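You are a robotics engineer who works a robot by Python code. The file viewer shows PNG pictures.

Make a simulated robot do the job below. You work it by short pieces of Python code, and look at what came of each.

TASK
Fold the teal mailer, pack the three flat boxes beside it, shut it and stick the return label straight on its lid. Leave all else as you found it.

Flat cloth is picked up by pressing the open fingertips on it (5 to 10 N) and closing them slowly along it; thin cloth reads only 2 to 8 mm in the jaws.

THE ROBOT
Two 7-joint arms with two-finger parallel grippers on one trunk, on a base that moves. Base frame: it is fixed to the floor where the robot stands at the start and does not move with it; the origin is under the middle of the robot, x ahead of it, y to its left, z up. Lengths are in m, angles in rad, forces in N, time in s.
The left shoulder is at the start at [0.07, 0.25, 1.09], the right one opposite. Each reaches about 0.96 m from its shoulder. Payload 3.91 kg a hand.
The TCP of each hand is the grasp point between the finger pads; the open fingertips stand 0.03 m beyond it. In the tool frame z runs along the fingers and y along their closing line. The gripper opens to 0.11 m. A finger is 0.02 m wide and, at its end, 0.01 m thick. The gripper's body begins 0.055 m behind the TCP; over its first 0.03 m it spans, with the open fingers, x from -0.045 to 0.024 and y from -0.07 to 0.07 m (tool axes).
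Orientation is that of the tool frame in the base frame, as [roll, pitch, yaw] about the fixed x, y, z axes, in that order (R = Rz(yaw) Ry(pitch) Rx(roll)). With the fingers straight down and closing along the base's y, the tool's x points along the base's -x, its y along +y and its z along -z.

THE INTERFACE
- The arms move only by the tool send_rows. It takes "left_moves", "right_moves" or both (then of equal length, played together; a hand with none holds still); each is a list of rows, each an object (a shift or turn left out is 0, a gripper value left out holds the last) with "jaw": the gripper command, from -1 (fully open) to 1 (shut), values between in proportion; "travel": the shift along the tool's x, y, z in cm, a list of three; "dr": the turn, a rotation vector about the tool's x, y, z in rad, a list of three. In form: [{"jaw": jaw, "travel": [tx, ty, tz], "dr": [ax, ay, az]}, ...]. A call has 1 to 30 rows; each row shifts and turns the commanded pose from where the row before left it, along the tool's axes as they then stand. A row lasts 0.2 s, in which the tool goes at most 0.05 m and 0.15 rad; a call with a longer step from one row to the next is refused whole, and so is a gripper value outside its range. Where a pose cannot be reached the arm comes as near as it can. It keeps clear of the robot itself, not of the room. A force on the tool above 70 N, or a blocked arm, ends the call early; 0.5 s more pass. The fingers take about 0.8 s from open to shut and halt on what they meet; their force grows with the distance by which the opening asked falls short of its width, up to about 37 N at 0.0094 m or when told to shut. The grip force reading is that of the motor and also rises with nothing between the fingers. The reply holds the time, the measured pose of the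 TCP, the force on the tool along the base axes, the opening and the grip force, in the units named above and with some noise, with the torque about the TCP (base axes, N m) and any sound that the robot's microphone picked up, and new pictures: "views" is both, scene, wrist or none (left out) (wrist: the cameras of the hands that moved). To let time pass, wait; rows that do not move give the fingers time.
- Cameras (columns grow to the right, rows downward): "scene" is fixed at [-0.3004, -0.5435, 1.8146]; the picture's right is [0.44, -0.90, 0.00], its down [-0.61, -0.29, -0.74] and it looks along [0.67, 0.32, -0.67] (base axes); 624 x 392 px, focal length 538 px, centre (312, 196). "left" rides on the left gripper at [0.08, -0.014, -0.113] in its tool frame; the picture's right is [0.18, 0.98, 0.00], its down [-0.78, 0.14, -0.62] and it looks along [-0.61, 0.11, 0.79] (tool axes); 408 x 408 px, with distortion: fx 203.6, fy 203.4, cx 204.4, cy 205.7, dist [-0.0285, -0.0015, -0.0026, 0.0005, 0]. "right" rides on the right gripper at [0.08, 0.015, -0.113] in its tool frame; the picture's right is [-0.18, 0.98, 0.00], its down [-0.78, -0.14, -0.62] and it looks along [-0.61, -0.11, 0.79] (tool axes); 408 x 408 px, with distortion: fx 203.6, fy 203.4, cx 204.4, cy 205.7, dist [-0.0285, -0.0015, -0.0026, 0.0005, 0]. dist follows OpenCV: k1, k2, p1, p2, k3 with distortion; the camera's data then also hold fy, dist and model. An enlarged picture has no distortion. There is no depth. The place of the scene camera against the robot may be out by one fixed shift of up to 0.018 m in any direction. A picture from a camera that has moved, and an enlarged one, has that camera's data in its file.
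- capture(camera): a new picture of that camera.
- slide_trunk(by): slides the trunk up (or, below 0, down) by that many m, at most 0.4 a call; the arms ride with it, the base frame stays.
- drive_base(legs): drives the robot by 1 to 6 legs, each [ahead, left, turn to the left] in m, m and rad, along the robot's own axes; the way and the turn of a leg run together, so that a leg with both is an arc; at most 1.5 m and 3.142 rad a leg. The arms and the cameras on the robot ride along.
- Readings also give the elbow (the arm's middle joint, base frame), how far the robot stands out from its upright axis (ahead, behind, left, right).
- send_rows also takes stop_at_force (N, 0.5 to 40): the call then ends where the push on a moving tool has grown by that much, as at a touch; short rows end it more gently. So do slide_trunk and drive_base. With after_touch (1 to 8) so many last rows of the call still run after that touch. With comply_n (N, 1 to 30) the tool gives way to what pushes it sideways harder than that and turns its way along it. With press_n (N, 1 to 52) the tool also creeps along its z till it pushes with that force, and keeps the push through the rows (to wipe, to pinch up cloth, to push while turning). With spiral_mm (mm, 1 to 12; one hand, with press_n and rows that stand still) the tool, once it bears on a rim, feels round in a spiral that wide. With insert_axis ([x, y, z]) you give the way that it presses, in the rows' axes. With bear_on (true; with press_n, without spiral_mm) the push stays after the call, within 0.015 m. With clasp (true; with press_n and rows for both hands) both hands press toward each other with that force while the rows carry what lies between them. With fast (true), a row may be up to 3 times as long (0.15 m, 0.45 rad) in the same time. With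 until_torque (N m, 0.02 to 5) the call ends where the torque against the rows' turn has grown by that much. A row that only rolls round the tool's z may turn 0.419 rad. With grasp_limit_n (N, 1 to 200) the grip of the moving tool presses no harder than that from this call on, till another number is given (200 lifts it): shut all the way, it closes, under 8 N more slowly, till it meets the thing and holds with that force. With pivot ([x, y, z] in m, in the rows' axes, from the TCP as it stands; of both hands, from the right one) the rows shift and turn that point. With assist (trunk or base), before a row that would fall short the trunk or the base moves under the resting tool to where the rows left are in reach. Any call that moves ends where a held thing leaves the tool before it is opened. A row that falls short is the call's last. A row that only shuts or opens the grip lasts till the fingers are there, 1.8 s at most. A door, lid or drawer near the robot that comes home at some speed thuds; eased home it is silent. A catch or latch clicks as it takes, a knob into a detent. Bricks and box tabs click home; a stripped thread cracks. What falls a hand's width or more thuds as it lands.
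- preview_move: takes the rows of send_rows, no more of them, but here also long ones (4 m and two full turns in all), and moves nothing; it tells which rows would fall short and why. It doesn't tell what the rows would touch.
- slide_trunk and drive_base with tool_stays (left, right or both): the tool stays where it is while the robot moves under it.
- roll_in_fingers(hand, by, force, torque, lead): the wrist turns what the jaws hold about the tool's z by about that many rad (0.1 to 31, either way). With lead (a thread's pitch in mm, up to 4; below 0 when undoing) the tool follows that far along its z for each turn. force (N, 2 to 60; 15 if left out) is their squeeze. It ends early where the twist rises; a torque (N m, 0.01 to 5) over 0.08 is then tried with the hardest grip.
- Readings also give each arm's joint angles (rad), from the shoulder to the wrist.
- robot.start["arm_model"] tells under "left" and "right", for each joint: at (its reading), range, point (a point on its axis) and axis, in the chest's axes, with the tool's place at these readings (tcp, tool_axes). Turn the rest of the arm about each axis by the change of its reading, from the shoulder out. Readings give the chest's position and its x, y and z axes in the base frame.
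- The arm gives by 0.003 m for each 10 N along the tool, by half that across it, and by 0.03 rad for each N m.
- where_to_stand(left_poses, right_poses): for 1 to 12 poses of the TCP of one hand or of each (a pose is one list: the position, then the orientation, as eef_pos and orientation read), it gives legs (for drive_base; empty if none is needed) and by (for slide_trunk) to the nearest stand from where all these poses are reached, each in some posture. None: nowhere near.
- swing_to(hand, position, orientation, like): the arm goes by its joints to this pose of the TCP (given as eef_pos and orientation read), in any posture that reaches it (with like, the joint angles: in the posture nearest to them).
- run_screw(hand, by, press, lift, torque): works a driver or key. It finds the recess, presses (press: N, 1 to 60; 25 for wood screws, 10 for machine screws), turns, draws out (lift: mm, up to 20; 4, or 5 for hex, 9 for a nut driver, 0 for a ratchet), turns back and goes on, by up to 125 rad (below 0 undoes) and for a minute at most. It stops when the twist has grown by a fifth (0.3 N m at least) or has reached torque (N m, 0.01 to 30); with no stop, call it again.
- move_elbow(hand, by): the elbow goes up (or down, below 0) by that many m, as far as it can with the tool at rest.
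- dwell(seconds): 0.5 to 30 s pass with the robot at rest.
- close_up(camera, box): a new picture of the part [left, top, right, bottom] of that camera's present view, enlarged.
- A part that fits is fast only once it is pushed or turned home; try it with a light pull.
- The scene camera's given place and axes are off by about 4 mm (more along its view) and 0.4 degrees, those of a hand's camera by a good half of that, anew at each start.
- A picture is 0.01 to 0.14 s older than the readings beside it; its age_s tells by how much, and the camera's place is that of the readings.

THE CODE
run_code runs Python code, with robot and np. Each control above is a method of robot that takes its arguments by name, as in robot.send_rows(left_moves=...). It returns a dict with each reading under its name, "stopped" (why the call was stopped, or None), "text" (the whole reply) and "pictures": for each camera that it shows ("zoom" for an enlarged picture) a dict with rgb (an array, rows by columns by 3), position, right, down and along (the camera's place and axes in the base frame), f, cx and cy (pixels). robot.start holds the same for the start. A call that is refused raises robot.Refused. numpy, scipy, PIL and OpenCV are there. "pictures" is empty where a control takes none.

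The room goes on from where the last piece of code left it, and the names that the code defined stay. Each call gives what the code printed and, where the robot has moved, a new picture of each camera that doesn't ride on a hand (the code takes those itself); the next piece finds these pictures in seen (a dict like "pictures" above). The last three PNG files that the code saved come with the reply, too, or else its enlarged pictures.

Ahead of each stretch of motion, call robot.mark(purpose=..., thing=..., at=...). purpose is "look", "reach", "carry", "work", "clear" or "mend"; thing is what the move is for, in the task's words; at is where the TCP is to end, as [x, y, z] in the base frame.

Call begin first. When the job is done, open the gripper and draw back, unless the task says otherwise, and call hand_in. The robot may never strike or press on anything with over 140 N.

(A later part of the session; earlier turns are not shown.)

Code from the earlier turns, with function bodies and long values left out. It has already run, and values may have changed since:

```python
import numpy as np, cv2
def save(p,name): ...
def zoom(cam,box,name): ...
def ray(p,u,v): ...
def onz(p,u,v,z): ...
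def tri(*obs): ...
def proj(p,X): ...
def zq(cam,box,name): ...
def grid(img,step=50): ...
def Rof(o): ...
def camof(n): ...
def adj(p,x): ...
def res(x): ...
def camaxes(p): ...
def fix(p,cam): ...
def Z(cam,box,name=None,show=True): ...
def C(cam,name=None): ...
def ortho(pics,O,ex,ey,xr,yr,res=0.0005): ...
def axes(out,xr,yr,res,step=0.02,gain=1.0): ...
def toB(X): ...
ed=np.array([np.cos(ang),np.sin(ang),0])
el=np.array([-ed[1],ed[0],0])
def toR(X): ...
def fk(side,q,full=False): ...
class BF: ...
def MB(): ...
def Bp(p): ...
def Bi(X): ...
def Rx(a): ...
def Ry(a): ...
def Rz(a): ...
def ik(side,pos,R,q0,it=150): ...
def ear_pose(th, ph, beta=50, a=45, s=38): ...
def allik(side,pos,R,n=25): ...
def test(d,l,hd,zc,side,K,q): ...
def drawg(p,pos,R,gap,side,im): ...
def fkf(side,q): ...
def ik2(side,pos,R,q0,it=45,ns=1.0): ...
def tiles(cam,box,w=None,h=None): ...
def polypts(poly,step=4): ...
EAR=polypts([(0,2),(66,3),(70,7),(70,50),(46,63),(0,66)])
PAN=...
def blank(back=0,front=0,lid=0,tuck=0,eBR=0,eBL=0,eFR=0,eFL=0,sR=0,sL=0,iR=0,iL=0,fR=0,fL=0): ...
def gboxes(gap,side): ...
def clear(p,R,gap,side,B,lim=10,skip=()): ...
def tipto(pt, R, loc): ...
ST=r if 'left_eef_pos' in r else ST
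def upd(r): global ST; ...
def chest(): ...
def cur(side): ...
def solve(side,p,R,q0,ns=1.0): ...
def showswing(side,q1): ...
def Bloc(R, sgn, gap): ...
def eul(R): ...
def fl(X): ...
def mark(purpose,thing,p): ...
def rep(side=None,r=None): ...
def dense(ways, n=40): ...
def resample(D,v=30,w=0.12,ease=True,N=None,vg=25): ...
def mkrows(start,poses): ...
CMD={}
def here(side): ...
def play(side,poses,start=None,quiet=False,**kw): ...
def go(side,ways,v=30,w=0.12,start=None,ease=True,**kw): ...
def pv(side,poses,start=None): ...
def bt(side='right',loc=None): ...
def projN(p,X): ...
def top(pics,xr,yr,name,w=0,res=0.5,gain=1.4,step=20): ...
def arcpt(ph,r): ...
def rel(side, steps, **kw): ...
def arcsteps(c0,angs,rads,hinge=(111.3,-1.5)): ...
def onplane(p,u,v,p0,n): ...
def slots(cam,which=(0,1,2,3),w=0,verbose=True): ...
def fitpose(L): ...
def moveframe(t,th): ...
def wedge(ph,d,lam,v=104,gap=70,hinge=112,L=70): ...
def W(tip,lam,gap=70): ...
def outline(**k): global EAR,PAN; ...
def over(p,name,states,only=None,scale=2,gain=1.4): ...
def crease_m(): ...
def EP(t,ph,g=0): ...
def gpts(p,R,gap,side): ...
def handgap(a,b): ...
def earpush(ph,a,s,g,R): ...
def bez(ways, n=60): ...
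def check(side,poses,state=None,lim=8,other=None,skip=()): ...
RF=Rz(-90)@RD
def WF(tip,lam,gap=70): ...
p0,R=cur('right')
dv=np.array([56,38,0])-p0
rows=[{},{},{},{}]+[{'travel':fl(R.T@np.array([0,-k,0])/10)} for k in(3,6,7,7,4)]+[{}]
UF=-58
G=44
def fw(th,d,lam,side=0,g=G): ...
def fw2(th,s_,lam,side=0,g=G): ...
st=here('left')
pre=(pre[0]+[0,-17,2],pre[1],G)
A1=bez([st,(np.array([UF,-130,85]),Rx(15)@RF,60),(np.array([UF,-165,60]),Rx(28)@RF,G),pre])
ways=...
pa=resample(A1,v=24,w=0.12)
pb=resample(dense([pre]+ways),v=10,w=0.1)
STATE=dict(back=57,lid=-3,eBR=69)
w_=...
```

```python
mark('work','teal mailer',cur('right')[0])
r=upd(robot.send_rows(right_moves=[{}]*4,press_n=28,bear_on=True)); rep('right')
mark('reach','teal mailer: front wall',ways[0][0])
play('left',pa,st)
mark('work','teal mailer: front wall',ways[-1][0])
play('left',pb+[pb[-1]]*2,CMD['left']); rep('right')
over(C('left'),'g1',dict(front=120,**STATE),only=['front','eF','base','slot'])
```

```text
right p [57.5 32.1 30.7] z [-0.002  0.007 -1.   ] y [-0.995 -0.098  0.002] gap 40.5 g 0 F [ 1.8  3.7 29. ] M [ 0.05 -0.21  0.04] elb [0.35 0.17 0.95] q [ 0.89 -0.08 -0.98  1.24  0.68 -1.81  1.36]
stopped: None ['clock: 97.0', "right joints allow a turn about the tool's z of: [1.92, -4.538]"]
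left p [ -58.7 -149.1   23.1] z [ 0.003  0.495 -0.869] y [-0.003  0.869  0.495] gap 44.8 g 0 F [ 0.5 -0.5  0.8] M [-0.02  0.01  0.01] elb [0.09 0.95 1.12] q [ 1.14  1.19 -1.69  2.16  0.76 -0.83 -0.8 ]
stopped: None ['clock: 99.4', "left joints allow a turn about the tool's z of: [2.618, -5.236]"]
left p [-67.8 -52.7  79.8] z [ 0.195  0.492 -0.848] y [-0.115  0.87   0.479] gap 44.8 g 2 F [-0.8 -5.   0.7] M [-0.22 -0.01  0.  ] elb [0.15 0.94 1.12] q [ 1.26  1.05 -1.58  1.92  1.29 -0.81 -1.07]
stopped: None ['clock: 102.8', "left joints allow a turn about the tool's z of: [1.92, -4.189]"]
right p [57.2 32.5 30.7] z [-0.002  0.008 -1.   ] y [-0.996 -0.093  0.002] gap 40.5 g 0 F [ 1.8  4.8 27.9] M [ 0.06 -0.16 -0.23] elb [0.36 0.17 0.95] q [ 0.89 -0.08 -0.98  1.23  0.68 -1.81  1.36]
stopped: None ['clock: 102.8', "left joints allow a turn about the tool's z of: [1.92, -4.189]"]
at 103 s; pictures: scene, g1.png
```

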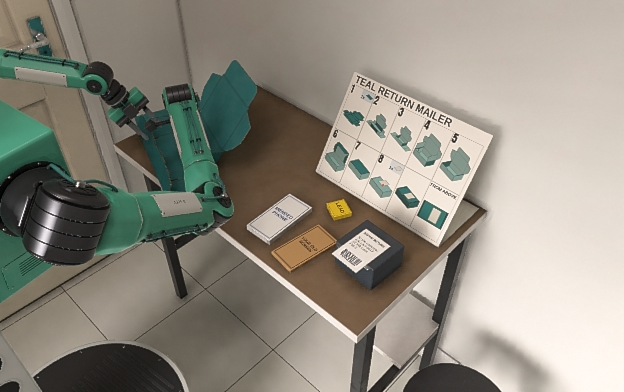

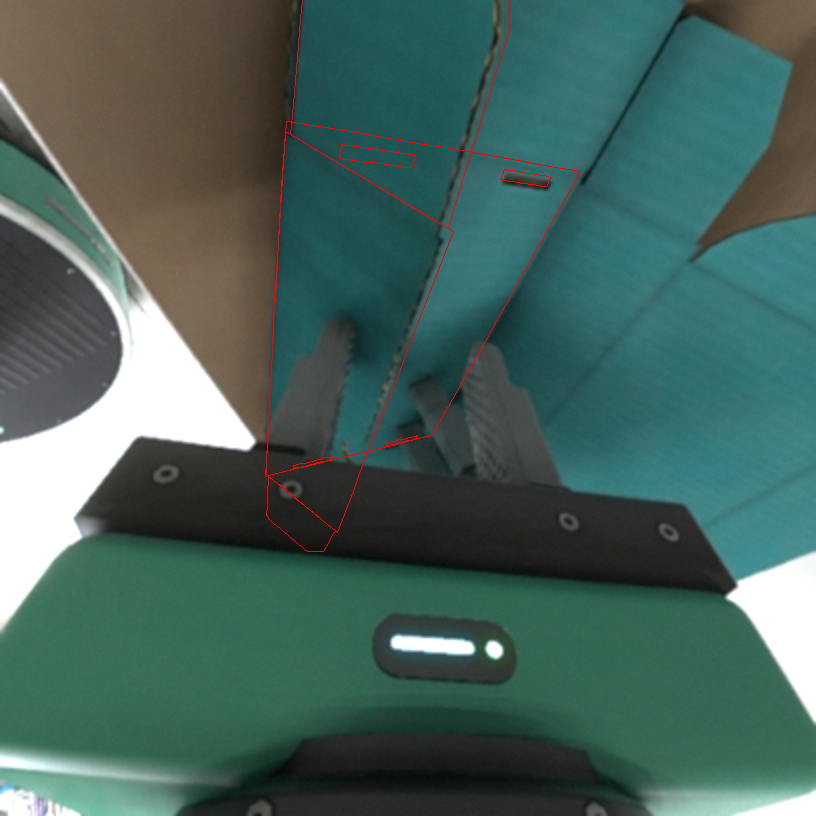

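```python
ways2=[fw2(t,50,30,14) for t in(130,140,150,160,168,175)]
mark('work','teal mailer: front wall',ways2[-1][0])
pc=resample(dense([CMD['left']]+ways2),v=5,w=0.1,ease=False)
r=play('left',pc+[pc[-1]]*2,CMD['left'],stop_at_force=11); rep('right')
b=bt('left',Bloc(ways2[-1][1],[0,-1,0],G)); print(b)
over(C('left'),'g1',dict(front=172,**STATE),only=['front','eF','base','slot'])
```

```text
left p [-66.1 -33.8  68.5] z [ 0.207  0.486 -0.849] y [-0.122  0.874  0.47 ] gap 44.8 g 2 F [ 0.7 -5.9  2.4] M [-0.25  0.02  0.02] elb [0.16 0.93 1.12] q [ 1.27  1.   -1.6   1.86  1.33 -0.79 -1.09]
stopped: stopped in row 7 (left hand): the force on the tool changed by as much as was asked; the commanded pose now lies on the row's line, as far along as the tool got ['clock: 104.8', "left joints allow a turn about the tool's z of: [1.92, -4.189]", "stopped in row 7 (left hand): the force on the tool changed by as much as was asked; the commanded pose now lies on the row's line, as far along as the tool got"]
right p [57.1 32.5 30.7] z [-0.002  0.007 -1.   ] y [-0.995 -0.095  0.002] gap 40.5 g 0 F [ 0.6  5.3 28. ] M [ 0.05 -0.19 -0.18] elb [0.36 0.17 0.95] q [ 0.89 -0.08 -0.98  1.23  0.68 -1.81  1.36]
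stopped: stopped in row 7 (left hand): the force on the tool changed by as much as was asked; the commanded pose now lies on the row's line, as far along as the tool got ['clock: 104.8', "left joints allow a turn about the tool's z of: [1.92, -4.189]", "stopped in row 7 (left hand): the force on the tool changed by as much as was asked; the commanded pose now lies on the row's line, as far along as the tool got"]
[-57.1921 -38.4976  32.7043]
at 105 s; pictures: scene, g1.png
```

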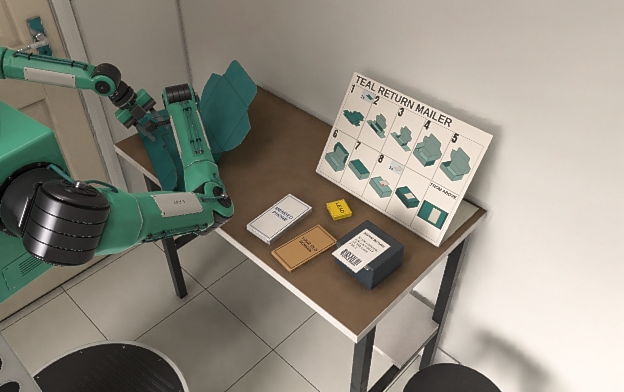

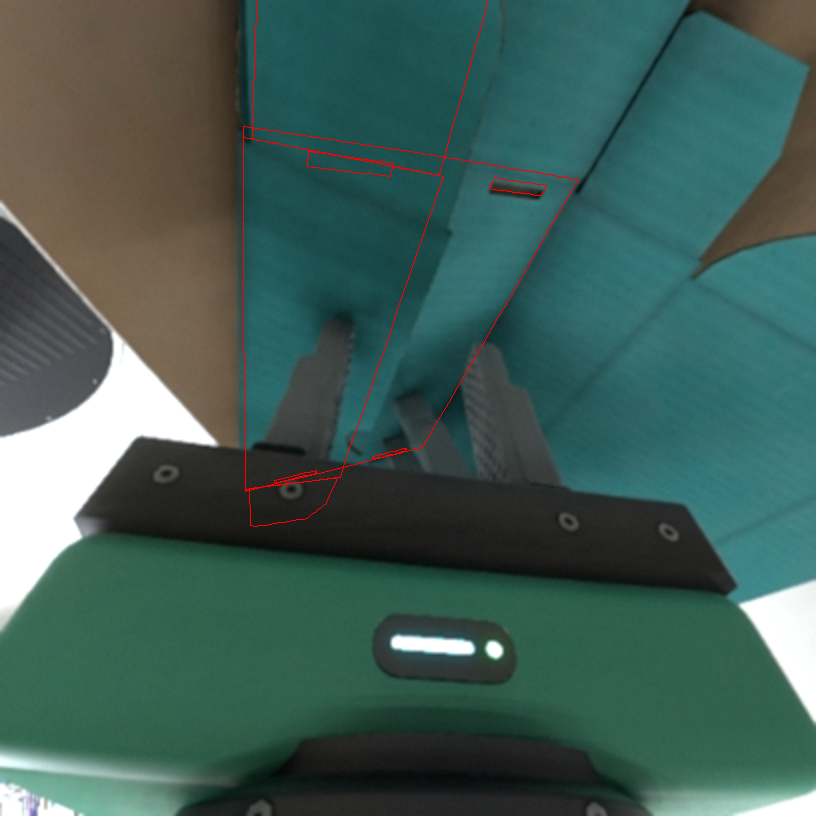

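```python
def blank(back=0,front=0,lid=0,tuck=0,eBR=0,eBL=0,eFR=0,eFL=0,sR=0,sL=0,iR=0,iL=0,fR=0,fL=0):
    o={}; c=np.array([0,0,-1.5]); mx=np.array([-1,1,1]); my=np.array([1,-1,1])
    o['base']=PAN['base']+c
    def wall(X,t): return X@Rx(t).T+[0,74,0]
    def ear(ph): return (EAR+c)@Ry(-ph).T+[111,0,0]
    o['back']=wall(PAN['wall']+c,back);o['front']=wall(PAN['wall']+c,front)*my
    o['eBR']=wall(ear(eBR),back);o['eBL']=wall(ear(eBL),back)*mx;o['eFR']=wall(ear(eFR),front)*my;o['eFL']=wall(ear(eFL),front)*mx*my
    def L(X): return wall(X@Rx(lid).T+[0,68,0],back)
    o['lid']=L(PAN['lid']+c);o['tuck']=L((PAN['tuck']+c)@Rx(tuck).T+[0,144,0])
    o['fR']=L((PAN['flap']+c)@Ry(-fR).T+[104,0,0]);o['fL']=L((PAN['flap']+c)@Ry(-fL).T+[104,0,0])*mx
    for k,s,i,m in(('R',sR,iR,1),('L',sL,iL,mx)):
        f=lambda X:(X@Ry(-s).T+[115,0,0])*m
        o['s'+k]=f(PAN['side']+c); o['i'+k]=f((PAN['inner']+c)@Ry(-i).T+np.array([6.5,0,0])@Ry(-i/2).T+[68.5,0,0])
    return o
def fdist(p,R,g,side,X):
    Y=(X-p)@R; return min(np.linalg.norm(np.maximum(np.maximum(np.array(b)[:,0]-Y,Y-np.array(b)[:,1]),0),axis=1).min() for k,b in gboxes(g,side).items() if k[0] in'fF')
def tangent(side,R,g,c,n,X,loc=(0,0,30),h0=45):
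    h=h0
    for i in range(40):
        p=tipto(c+h*n,R,loc); d=fdist(p,R,g,side,X)-1.5
        if d<0.1: break
        h-=d*0.9
    return (p,R,g)
def earframe(name,th,ph):
    m=np.array([-1 if name[2]=='L' else 1,-1 if name[1]=='F' else 1,1.]); Rw=Rx(th)
    ah=Rw@Ry(-ph)@[1,0,0]; mo=Rw@Ry(-ph)@[0,0,-1]; sh=Rw@[0,1,0]
    return np.array([111,74,0])*m,ah*m,sh*m,mo*m
def earway(side,name,th,ph,R,a=54,s=30,g=0,h0=45):
    o,ah,sh,mo=earframe(name,th,ph); st={name:ph,('back' if name[1]=='B' else 'front'):th}
    return tangent(side,R,g,o+a*ah+s*sh,mo,blank(**st)[name],h0=h0)
R_FL=Ry(-10)@Rx(24)@RF
FLw=[earway('left','eFL',70,ph,R_FL,52,28) for ph in(0,15,30,50,70,90,110,124,134)]
for w_,ph in zip(FLw,(0,15,30,50,70,90,110,124,134)): print(ph,np.round(w_[0]),clear(*w_,'left',blank(front=70,eFL=ph,**STATE),8),'%.0f'%handgap(w_,here('right')))
R_BL=Ry(-36)@Rx(14)@RF
phs=(0,15,30,50,70,90,110,124,134)
BLw=[earway('left','eBL',58,ph,R_BL,a,s) for ph,a,s in zip(phs,(54,54,54,54,54,54,54,54,54),(22,24,26,28,30,32,33,33,33))]
qn=np.array(ST['left_joint angles'])
for w_,ph in zip(BLw,phs):
    q,e,E=solve('left',w_[0],w_[1],qn)
    print(ph,np.round(w_[0]),clear(*w_,'left',blank(front=69,eFL=68,eBL=ph,**STATE),8),'%.0f'%handgap(w_,here('right')),'e%.3f'%e,np.round(q,2),np.round(E,2))
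```

```text
0 [-168. -111.   48.] ['f+/eFL 3', 'F+/eFL 0'] 167
15 [-170.  -98.   52.] ['f+/eFL 2', 'F+/eFL 0'] 163
30 [-169.  -84.   58.] ['f+/eFL 0', 'F+/eFL 0'] 155
50 [-161.  -67.   64.] ['f+/eFL 0', 'f-/eFL 5', 'F+/eFL 2'] 142
70 [-147.  -54.   68.] ['f+/eFL 0', 'f-/eFL 2', 'F+/eFL 4', 'F-/eFL 6'] 126
90 [-128.  -47.   71.] ['f+/eFL 1', 'f-/eFL 0', 'F+/eFL 4', 'F-/eFL 3'] 107
110 [-112.  -45.   72.] ['f+/eFL 3', 'f-/eFL 0', 'F+/eFL 6', 'F-/eFL 0'] 92
124 [-101.  -46.   71.] ['f+/eFL 7', 'f-/eFL 1', 'F-/eFL 0'] 82
134 [-93. -49.  70.] ['f-/eFL 3', 'F-/eFL 0'] 75
0 [-182.  117.   18.] ['f+/table -8.1', 'f-/table -10.0', 'F-/eBL -2'] 176 e0.001 [ 1.25  0.23 -1.16  0.13  1.85 -1.48 -2.2 ] [0.35 0.68 1.08]
15 [-189.   96.   34.] ['f+/table 7.4', 'f-/eBL 5', 'f-/table 5.4', 'F-/eBL 0'] 181 e0.000 [ 1.21  0.42 -1.24  0.5   1.94 -1.43 -2.03] [0.31 0.77 1.07]
30 [-186.   74.   50.] ['f+/eBL 5', 'f-/eBL 0', 'F+/eBL 4', 'F-/eBL 3'] 169 e0.000 [ 1.2   0.55 -1.28  0.73  1.97 -1.39 -1.93] [0.29 0.81 1.07]
50 [-176.   56.   63.] ['f+/eBL 6', 'f-/eBL -0'] 153 e0.000 [ 1.2   0.64 -1.29  0.9   1.98 -1.36 -1.85] [0.26 0.84 1.07]
70 [-158.   43.   74.] ['f+/eBL 1', 'f-/eBL 0'] 134 e0.000 [ 1.19  0.7  -1.3   1.04  1.98 -1.32 -1.77] [0.25 0.85 1.08]
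90 [-139.   38.   79.] ['f+/eBL 1', 'f-/eBL 0'] 115 e0.000 [ 1.19  0.72 -1.31  1.14  1.97 -1.29 -1.71] [0.24 0.86 1.08]
110 [-119.   38.   80.] ['f+/eBL 0', 'f-/eBL 1'] 95 e0.000 [ 1.19  0.73 -1.32  1.2   1.96 -1.26 -1.66] [0.24 0.86 1.08]
124 [-106.   42.   78.] ['f+/eBL 0', 'f-/eBL 3'] 83 e0.000 [ 1.18  0.72 -1.32  1.22  1.95 -1.24 -1.64] [0.24 0.86 1.08]
134 [-97.  46.  76.] ['f+/eBL 0', 'f-/eBL 4'] 75 e0.000 [ 1.18  0.71 -1.32  1.23  1.94 -1.23 -1.62] [0.24 0.86 1.07]
at 105 s; pictures: none, as the robot has not moved
```

```python
def earwayA(side,name,th,ph,R,a,s,g,dirv):
    o,ah,sh,mo=earframe(name,th,ph); st={name:ph,('back' if name[1]=='B' else 'front'):th}; X=blank(**st)[name]
    sg=np.sign(R[:,1]@np.array(dirv,float)); loc=np.array([0,sg*(g/2+5),30]); h=40
    bs=[np.array(b) for k,b in gboxes(g,side).items() if k in(('f+','F+') if sg>0 else ('f-','F-'))]
    for i in range(40):
        p=tipto(o+a*ah+s*sh+h*mo,R,loc); Y=(X-p)@R
        d=min(np.linalg.norm(np.maximum(np.maximum(b[:,0]-Y,Y-b[:,1]),0),axis=1).min() for b in bs)-1.5
        if d<0.1: break
        h-=0.9*d
    return (p,R,g)
phs=(0,12,25,45,65,90,110,124,134)
BLw=[earwayA('left','eBL',58,ph,Ry(-26)@Rx(10)@RF,a,s,g,[0,1,0]) for ph,a,s,g in zip(phs,(58,58,57,56,55,54,54,54,54),(34,33,32,32,32,32,33,33,33),(80,78,74,64,52,46,46,46,46))]
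for w_,ph in zip(BLw,phs):
    q,e,E=solve('left',w_[0],w_[1],qn)
    print(ph,np.round(w_[0]),clear(*w_,'left',blank(front=69,eBL=ph,**STATE),8),'%.0f'%handgap(w_,here('right')),'e%.3f'%e,np.round(q,2),np.round(E,2))
st=CMD['left']; st=(st[0],st[1],G)
relz=[fw2(t,50,30,sd) for t,sd in((125,14),(105,14),(85,14))]
b0=BLw[0]; pre=(b0[0]+[-6,9,6],b0[1],80)
A2=dense([st]+relz)+bez([relz[-1],(relz[-1][0]+[-15,-18,45],relz[-1][1],50),(np.array([-170,-60,135]),Ry(-22)@Rx(18)@RF,70),(pre[0]+[-45,0,45],pre[1],80),pre])
pa=resample(A2,v=26,w=0.12)
check('left',pa[4:],dict(front=70,**STATE)); pb=resample(dense([pre]+BLw),v=13); print(len(pa),len(pb)); pv('left',pa+pb,st)
```

```text
0 [-179.   66.   34.] ['f+/eBL -0', 'f-/sL -2', 'f-/table -2.1', 'F+/eBL -1'] 165 e0.000 [ 1.24  0.58 -1.41  0.86  1.87 -1.31 -1.84] [0.28 0.82 1.08]
12 [-183.   54.   41.] ['f+/eBL -1', 'f-/sL 4', 'f-/table 5.1', 'F+/eBL -0'] 171 e0.000 [ 1.25  0.62 -1.42  0.92  1.87 -1.31 -1.82] [0.27 0.83 1.08]
25 [-182.   41.   49.] ['f+/eBL -1', 'F+/eBL 1'] 171 e0.000 [ 1.25  0.67 -1.43  1.    1.88 -1.31 -1.79] [0.26 0.85 1.09]
45 [-173.   26.   63.] ['f+/eBL -1', 'F+/eBL 4'] 157 e0.000 [ 1.27  0.73 -1.44  1.11  1.88 -1.29 -1.73] [0.25 0.87 1.1 ]
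65 [-157.   18.   72.] ['f+/eBL 0', 'F+/eBL 8'] 139 e0.000 [ 1.28  0.76 -1.45  1.2   1.88 -1.28 -1.67] [0.24 0.87 1.1 ]
90 [-133.   12.   78.] ['f+/eBL -0'] 114 e0.000 [ 1.28  0.79 -1.46  1.3   1.86 -1.25 -1.6 ] [0.23 0.88 1.11]
110 [-113.   13.   79.] ['f+/eBL 1'] 95 e0.000 [ 1.28  0.78 -1.46  1.35  1.84 -1.23 -1.55] [0.23 0.88 1.11]
124 [-98.  17.  76.] ['f+/eBL 0'] 81 e0.000 [ 1.27  0.77 -1.47  1.37  1.83 -1.22 -1.52] [0.24 0.88 1.1 ]
134 [-89.  22.  73.] ['f+/eBL 0'] 74 e0.000 [ 1.27  0.75 -1.47  1.37  1.82 -1.21 -1.5 ] [0.24 0.87 1.1 ]
left rows 10 hands 104 {'f+/eBL': (8.0, 7), 'f-/sL': (2.0, 9), 'f-/table': (3.9, 9)}
14 14
every row is in reach
at 105 s; pictures: scene
```

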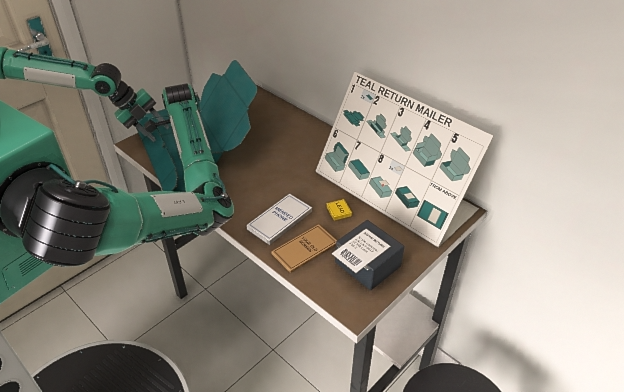

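```python
BLw=[earwayA('left','eBL',58,ph,Ry(-27)@Rx(1)@RF,a,s,g,[0,1,0]) for ph,a,s,g in zip(phs,(58,58,57,56,55,54,54,54,54),(38,36,34,33,33,33,33,33,33),(72,72,70,62,52,46,46,46,46))]
for w_,ph in zip(BLw,phs): print(ph,np.round(w_[0]),clear(*w_,'left',blank(front=69,eBL=ph,**STATE),8))
b0=BLw[0]; pre=(b0[0]+[-7,8,3],b0[1],72)
A2=dense([st]+relz)+bez([relz[-1],(relz[-1][0]+[-15,-18,45],relz[-1][1],50),(np.array([-170,-60,135]),Ry(-22)@Rx(14)@RF,66),(pre[0]+[-50,5,40],pre[1],72),pre])
pa=resample(A2,v=26,w=0.12)
check('left',resample(A2,v=8)[14:],dict(front=70,**STATE)); pb=resample(dense([pre]+BLw),v=13); r=pv('left',pa+pb,st)
if 'every row' in r['text']:
    mark('reach','teal mailer: back left ear',b0[0]); play('left',pa,st)
    over(C('left'),'g1',dict(front=69,**STATE),only=['front','eF','eBL','back','base','slot','fL'])
    over(Z('scene',[110,50,290,215]),'g2',dict(front=69,**STATE))
```

```text
0 [-182.   70.   47.] ['f+/eBL -1', 'F+/eBL 6']
12 [-185.   58.   53.] ['f+/eBL -1', 'F+/eBL 6']
25 [-184.   45.   59.] ['f+/eBL -1', 'F+/eBL 5']
45 [-174.   30.   70.] ['f+/eBL -1', 'F+/eBL 6']
65 [-160.   23.   78.] ['f+/eBL -0']
90 [-134.   17.   83.] ['f+/eBL 0']
110 [-116.   17.   83.] ['f+/eBL 1']
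124 [-101.   21.   80.] ['f+/eBL 1']
134 [-92.  26.  77.] ['f+/eBL 1']
left rows 27 hands 108 {'f+/eBL': (6.0, 23)}
every row is in reach
left p [-189.7   79.4   52.6] z [ 0.457  0.029 -0.889] y [-0.004  1.     0.031] gap 72.3 g 0 F [-0.   0.4  0.4] M [-0.01 -0.01 -0.01] elb [0.32 0.77 1.1 ] q [ 1.33  0.45 -1.52  0.6   1.96 -1.5  -1.96]
stopped: None ['clock: 108.8', "left joints allow a turn about the tool's z of: [1.047, -5.061]"]
at 109 s; pictures: scene, g1.png, g2.png
```

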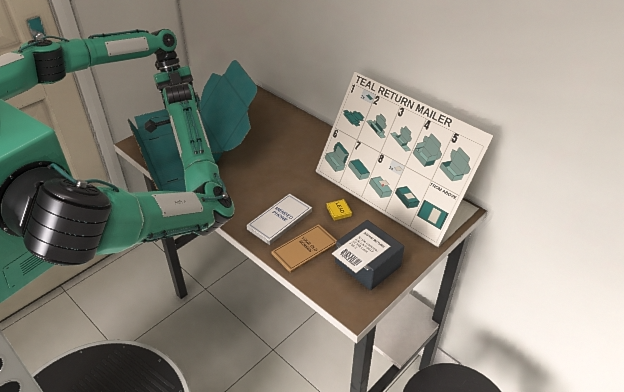

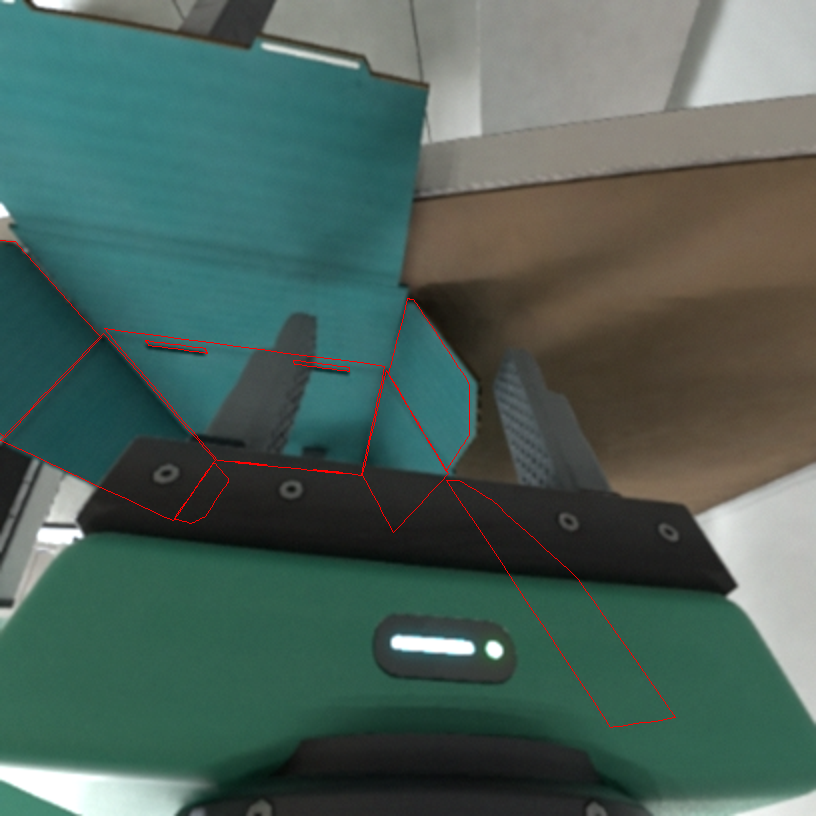

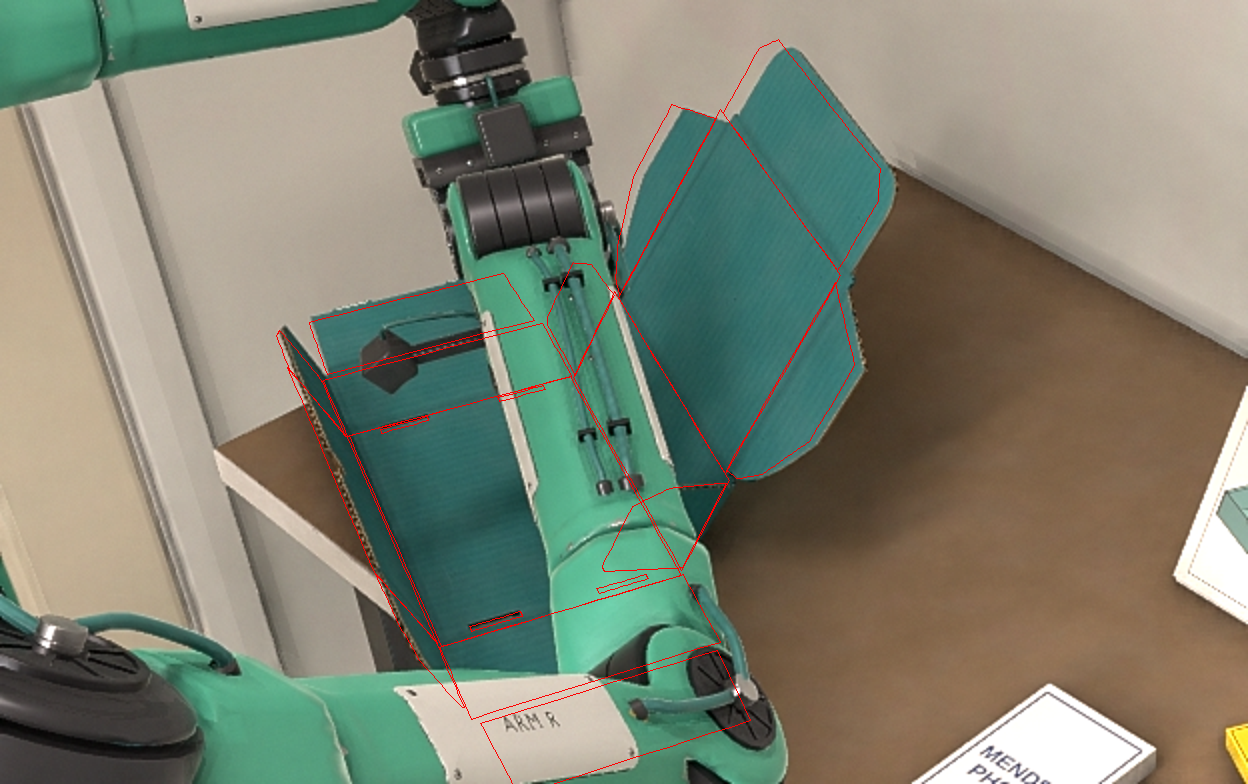

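```python
STATE=dict(back=56,lid=-3,eBR=69,front=70)
mark('work','teal mailer: back left ear',BLw[-1][0])
play('left',pb,CMD['left'])
over(C('left'),'g1',dict(eBL=134,**STATE),only=['eBL','back','base','slot'])
f0=FLw[0]; pre=(f0[0]+[-3,-12,-2],f0[1],0)
A3=dense([BLw[-1],BLw[-3],BLw[-4]])+bez([BLw[-4],(np.array([-175,5,110]),Ry(-22)@Rx(8)@RF,36),(np.array([-180,-110,140]),Ry(-14)@Rx(20)@RF,10),(pre[0]+[0,-35,45],pre[1],0),pre])
pa=resample(A3,v=28,w=0.12)
check('left',resample(A3,v=8)[10:],dict(eBL=67,**STATE))
pb=resample(dense([pre]+FLw),v=14); print(len(pa),len(pb)); r=pv('left',pa+pb,CMD['left'])
```

```text
left p [-93.3  26.5  78.6] z [ 0.453  0.033 -0.891] y [-0.009  0.999  0.033] gap 46.2 g 0 F [-1.3  0.6 -0.2] M [0.   0.   0.02] elb [0.27 0.85 1.12] q [ 1.35  0.7  -1.56  1.26  1.92 -1.33 -1.57]
stopped: None ['clock: 111.9', "left joints allow a turn about the tool's z of: [1.396, -4.887]"]
left rows 24 hands 137 {}
11 11
every row is in reach
at 112 s; pictures: scene, g1.png
```

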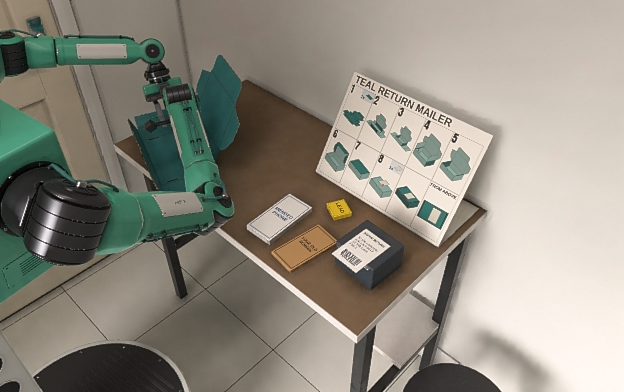

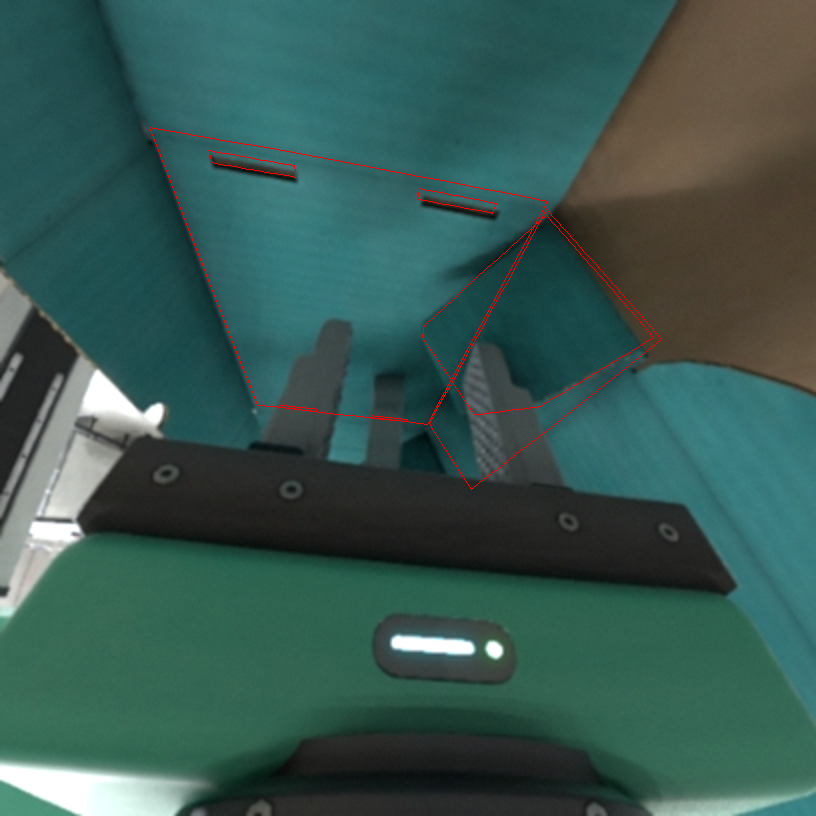

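```python
mark('reach','teal mailer: front left ear',f0[0]); play('left',pa,CMD['left'])
over(C('left'),'g2',dict(eBL=65,**STATE),only=['front','eFL','eBL','back','base','slot'])
mark('work','teal mailer: front left ear',FLw[-1][0]); play('left',pb,CMD['left'])
over(C('left'),'g1',dict(eBL=65,eFL=134,**STATE),only=['front','eFL','eBL','back','base','slot'])
```

```text
left p [-173.7 -121.9   44.7] z [ 0.163  0.415 -0.895] y [-0.066  0.91   0.41 ] gap 0.0 g 29 F [-0.4  0.2  0.2] M [ 0.01  0.01 -0.01] elb [0.08 0.96 1.14] q [ 1.22  1.22 -1.59  1.81  1.5  -0.81 -1.47]
stopped: None ['clock: 114.5', "left joints allow a turn about the tool's z of: [1.396, -4.363]"]
left p [-93.4 -47.9  71.1] z [ 0.163  0.422 -0.892] y [-0.069  0.907  0.416] gap 0.0 g 28 F [-0.5 -0.4  0.8] M [-0.   -0.03 -0.03] elb [0.16 0.93 1.13] q [ 1.3   1.02 -1.61  1.84  1.36 -0.87 -1.18]
stopped: None ['clock: 117.2', "left joints allow a turn about the tool's z of: [1.745, -4.189]"]
at 117 s; pictures: scene, g2.png, g1.png
```

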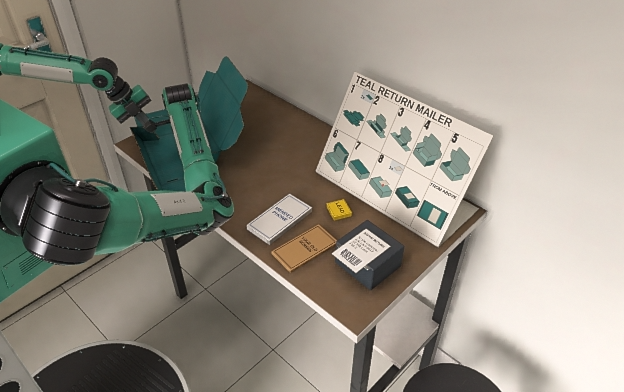

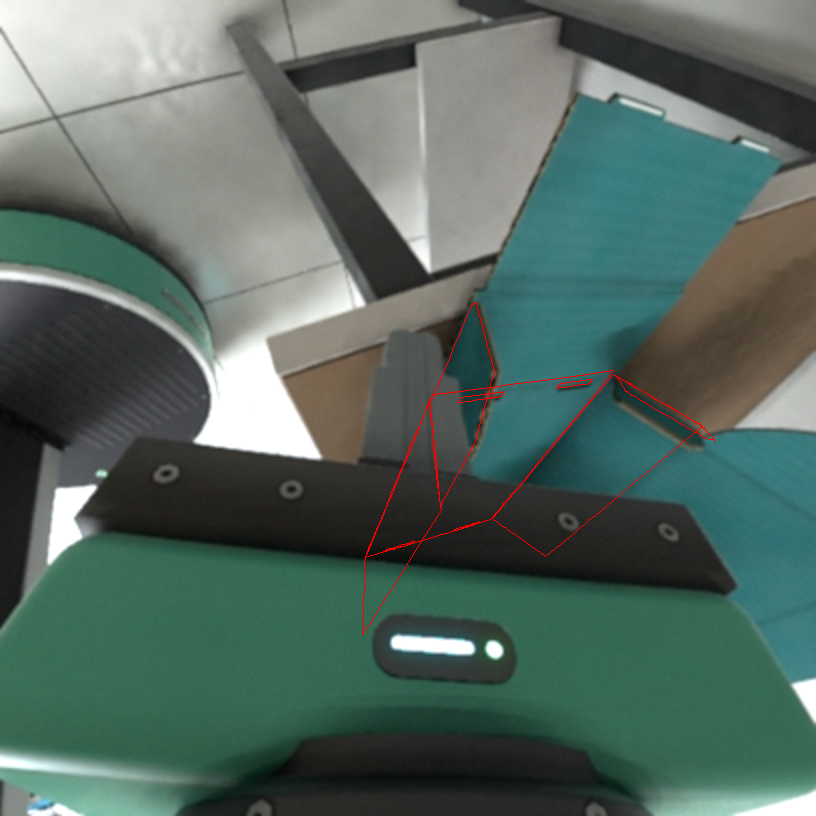

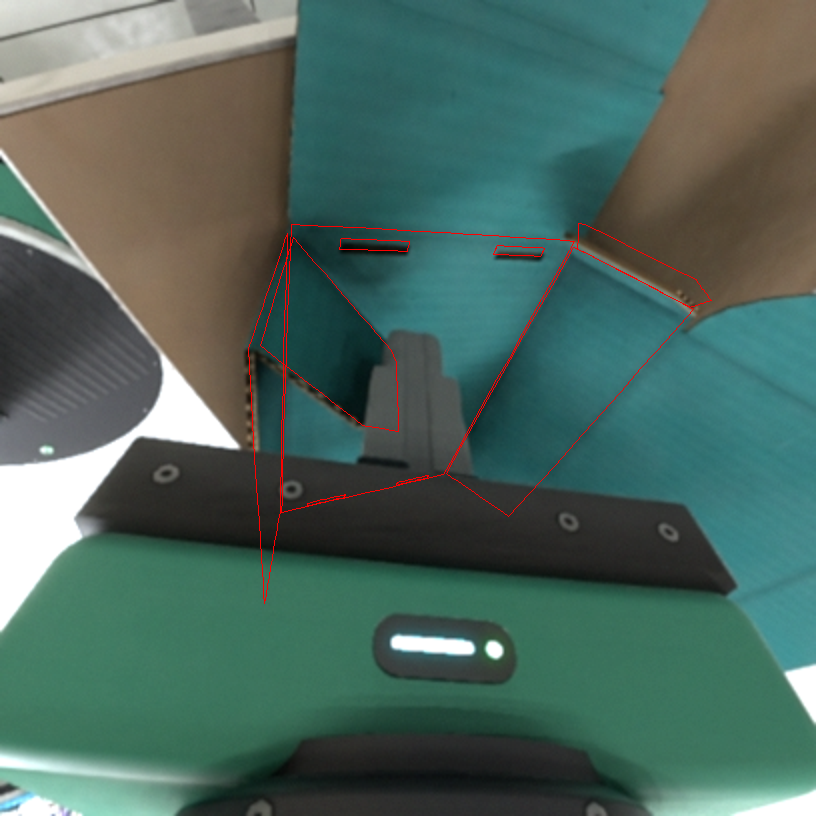

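```python
STATE.update(eBL=71,eFL=69)
def sideway(side,al,r,v,R,g=0,h0=45):
    m=-1 if side=='left' else 1; k='L' if side=='left' else 'R'
    c,s=np.cos(np.radians(al)),np.sin(np.radians(al)); B=blank(**{'s'+k:al})
    return tangent(side,R,g,np.array([m*(115+r*c),v,r*s]),np.array([m*s,0,-c]),np.vstack([B['s'+k],B['i'+k]]),h0=h0)
R_S=Ry(-12)@Rx(48)@RF
als=(0,10,20,32,45,60,75,90,104)
SLw=[sideway('left',al,r,-48,R_S) for al,r in zip(als,(98,96,88,72,60,56,56,56,56))]
for w_,al in zip(SLw,als):
    q,e,E=solve('left',w_[0],w_[1],np.array(ST['left_joint angles']))
    print(al,np.round(w_[0]),clear(*w_,'left',blank(sL=al,**dict(STATE,eBL=max(71,al),eFL=max(69,al))),8),'%.0f'%handgap(w_,here('right')),np.round(q,2),np.round(E,2),'tip room',np.round(toR(Bp(w_[0]+30*w_[1][:,2])),3))
s0=SLw[0]; pre=(s0[0]+[0,-34,4],s0[1],0)
A4=dense([FLw[-1],FLw[-3],FLw[-4]])+bez([FLw[-4],(np.array([-180,-30,75]),FLw[0][1],0),(np.array([-235,-110,80]),Ry(-12)@Rx(36)@RF,0),(pre[0]+[0,-30,35],R_S,0),pre])
check('left',resample(A4,v=8)[9:],STATE)
pa=resample(A4,v=26); pb=resample(dense([pre,(s0[0]+[0,-4,-4],s0[1],0)]+SLw[1:]),v=15); print(len(pa),len(pb)); r=pv('left',pa+pb,CMD['left'])
```

```text
0 [-217.  -70.  -25.] ['f+/table -44.1', 'f-/table -51.3', 'F+/iL -0', 'F+/table -24.7', 'F-/table -35.6', 'rail/table -32.8', 'hous/table -23.4', 'cam/table -1.0'] 213 [ 0.8   1.11 -1.29  1.54  1.72 -0.34 -1.89] [0.08 0.94 1.06] tip room [0.551 0.767 0.758]
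10 [-222.  -70.   -8.] ['f+/table -26.7', 'f-/table -34.0', 'F+/iL -0', 'F+/table -7.3', 'F-/table -18.2', 'rail/table -15.4', 'hous/table -6.0'] 217 [ 0.83  1.13 -1.3   1.56  1.72 -0.36 -1.87] [0.08 0.95 1.07] tip room [0.553 0.771 0.776]
20 [-217.  -70.    9.] ['f+/table -9.4', 'f-/table -16.7', 'F+/iL 0', 'F-/table -0.9', 'rail/table 1.8'] 212 [ 0.88  1.15 -1.33  1.61  1.67 -0.37 -1.79] [0.08 0.95 1.08] tip room [0.551 0.766 0.793]
32 [-201.  -70.   24.] ['f+/table 5.3', 'f-/table -1.9', 'F+/iL 0'] 198 [ 0.93  1.17 -1.37  1.67  1.56 -0.37 -1.65] [0.08 0.95 1.09] tip room [0.546 0.752 0.808]
45 [-186.  -70.   38.] ['f+/iL 8', 'F+/iL 0'] 184 [ 0.95  1.19 -1.39  1.73  1.45 -0.38 -1.51] [0.08 0.96 1.1 ] tip room [0.54  0.737 0.822]
60 [-170.  -70.   55.] ['f+/sL 8', 'f+/iL 6', 'f-/sL 8', 'f-/iL 8', 'F+/sL 7', 'F+/iL 0', 'F-/sL 7', 'F-/iL 6'] 170 [ 0.98  1.2  -1.39  1.8   1.34 -0.4  -1.38] [0.07 0.96 1.1 ] tip room [0.535 0.722 0.839]
75 [-149.  -70.   70.] ['f+/sL 2', 'f+/iL 2', 'f-/sL 2', 'f-/iL 2', 'F+/sL 5', 'F+/iL 0', 'F-/sL 1', 'F-/iL 1'] 149 [ 0.99  1.21 -1.39  1.87  1.23 -0.43 -1.24] [0.07 0.96 1.11] tip room [0.528 0.703 0.853]
90 [-132.  -70.   76.] ['f+/eFL 5', 'f+/sL 2', 'f+/iL 4', 'f-/eFL 4', 'f-/sL 0', 'f-/iL 4', 'F+/iL 4', 'F-/eFL 6', 'F-/sL 3', 'F-/iL 3'] 132 [ 1.    1.2  -1.39  1.91  1.14 -0.45 -1.14] [0.08 0.96 1.11] tip room [0.522 0.687 0.859]
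104 [-119.  -70.   77.] ['f+/eFL 2', 'f+/sL 3', 'f+/iL 8', 'f-/eFL -1', 'f-/sL 0', 'f-/iL 8', 'F-/eFL 1', 'F-/sL 6', 'F-/iL 8'] 119 [ 0.99  1.2  -1.39  1.94  1.06 -0.47 -1.06] [0.08 0.96 1.1 ] tip room [0.517 0.675 0.861]
left rows 21 hands 145 {'f-/table': (-47.3, 20), 'f+/table': (-40.1, 20), 'F-/table': (-31.6, 20), 'rail/table': (-28.8, 20), 'F+/table': (-20.7, 20), 'hous/table': (-19.4, 20), 'cam/table': (3.0, 20)}
10 14
every row is in reach
at 117 s; pictures: scene
```

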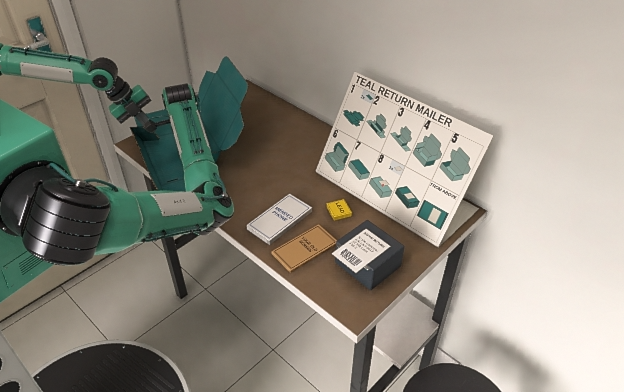

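```python
print('table corner',toR(Bp([-140.5,-149,-3])))
def clear(p,R,gap,side,B,lim=10,skip=()):
    out=[]
    for k,b in gboxes(gap,side).items():
        b=np.array(b,float)
        for n_,X in B.items():
            if (k[0].lower(),n_) in skip: continue
            Y=(X-p)@R; d=np.linalg.norm(np.maximum(np.maximum(b[:,0]-Y,Y-b[:,1]),0),axis=1).min()-1.5
            if d<lim: out.append('%s/%s %.0f'%(k,n_,d))
        g=np.array(np.meshgrid(*[np.linspace(x[0],x[1],4) for x in b])).reshape(3,-1).T@R.T+p
        X=BF.O+(g/1000)@MB().T; Q=np.c_[X@ed,X@el,X[:,2]]*1000
        e=np.maximum(np.array([420,-245,770])-Q,Q-np.array([970,735,800.3])); d=np.where(e.max(1)>0,np.linalg.norm(np.maximum(e,0),axis=1),e.max(1)).min()
        if d<lim: out.append('%s/table %.1f'%(k,d))
    return out
SLw=[sideway('left',al,r,v,R_S) for al,r,v in zip(als,(100,98,90,75,62,57,57,57,57),(-54,-54,-53,-52,-50,-48,-48,-48,-48))]
for w_,al in zip(SLw,als): print(al,np.round(w_[0]),[c for c in clear(*w_,'left',blank(sL=al,**STATE),15) if 'table' in c or c[0] not in 'fF'])
s0=SLw[0]; pre=(s0[0]+[0,-28,6],s0[1],0)
A4=dense([FLw[-1],FLw[-3],FLw[-4]])+bez([FLw[-4],(np.array([-180,-30,75]),FLw[0][1],0),(np.array([-235,-110,80]),Ry(-12)@Rx(36)@RF,0),(pre[0]+[0,-25,35],R_S,0),pre])
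check('left',resample(A4,v=8)[9:],STATE)
pa=resample(A4,v=26); pb=resample(dense([pre,(s0[0]+[0,-6,-3],s0[1],0)]+SLw[1:]),v=14)
```

```text
table corner [0.4313 0.7335 0.8002]
0 [-219.  -76.  -21.] []
10 [-223.  -76.   -3.] []
20 [-217.  -75.   14.] []
32 [-203.  -74.   27.] ['f-/table 12.6']
45 [-187.  -72.   40.] ['rail/iL 13']
60 [-170.  -70.   56.] ['rail/iL 9']
75 [-149.  -70.   71.] ['rail/iL 11']
90 [-133.  -70.   77.] []
104 [-117.  -70.   78.] []
left rows 20 hands 146 {}
at 117 s; pictures: none, as the robot has not moved
```

```python
mark('reach','teal mailer: left side wall',s0[0]); play('left',pa,CMD['left'])
mark('work','teal mailer: left side wall',SLw[-1][0]); play('left',pb+[pb[-1]],CMD['left']); rep('right')
over(C('left'),'g1',dict(STATE,sL=100,eBL=100,eFL=100),only=['front','eFL','eBL','back','base','sL','iL'])
over(Z('scene',[110,50,290,215]),'g2',dict(STATE,sL=100,eBL=100,eFL=100),only=['front','eFL','eBL','back','slot','sL','iL'])
```

```text
left p [-219.6 -101.9  -17.4] z [ 0.145  0.754 -0.641] y [-0.157  0.657  0.738] gap 0.0 g 29 F [-0.5 -0.   0.2] M [-0.02 -0.01  0.01] elb [0.07 0.96 1.09] q [ 0.89  1.2  -1.44  1.61  1.95 -0.26 -2.07]
stopped: None ['clock: 120.3', "left joints allow a turn about the tool's z of: [1.047, -5.76]"]
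left p [-119.5  -69.7   78.4] z [ 0.136  0.752 -0.644] y [-0.157  0.659  0.736] gap 0.0 g 29 F [-6.3 -1.1 -3.4] M [-0.13  0.17  0.09] elb [0.08 0.96 1.12] q [ 1.13  1.21 -1.56  1.95  1.01 -0.41 -0.98]
stopped: None ['clock: 123.8', "left joints allow a turn about the tool's z of: [3.491, -5.236]"]
right p [56.3 32.6 30.3] z [ 0.001  0.005 -1.   ] y [-0.995 -0.103 -0.002] gap 40.5 g 0 F [ 4.5  1.7 28.8] M [ 0.02 -0.19  0.08] elb [0.36 0.17 0.95] q [ 0.89 -0.08 -0.98  1.24  0.69 -1.81  1.36]
stopped: None ['clock: 123.8', "left joints allow a turn about the tool's z of: [3.491, -5.236]"]
at 124 s; pictures: scene, g1.png, g2.png
```

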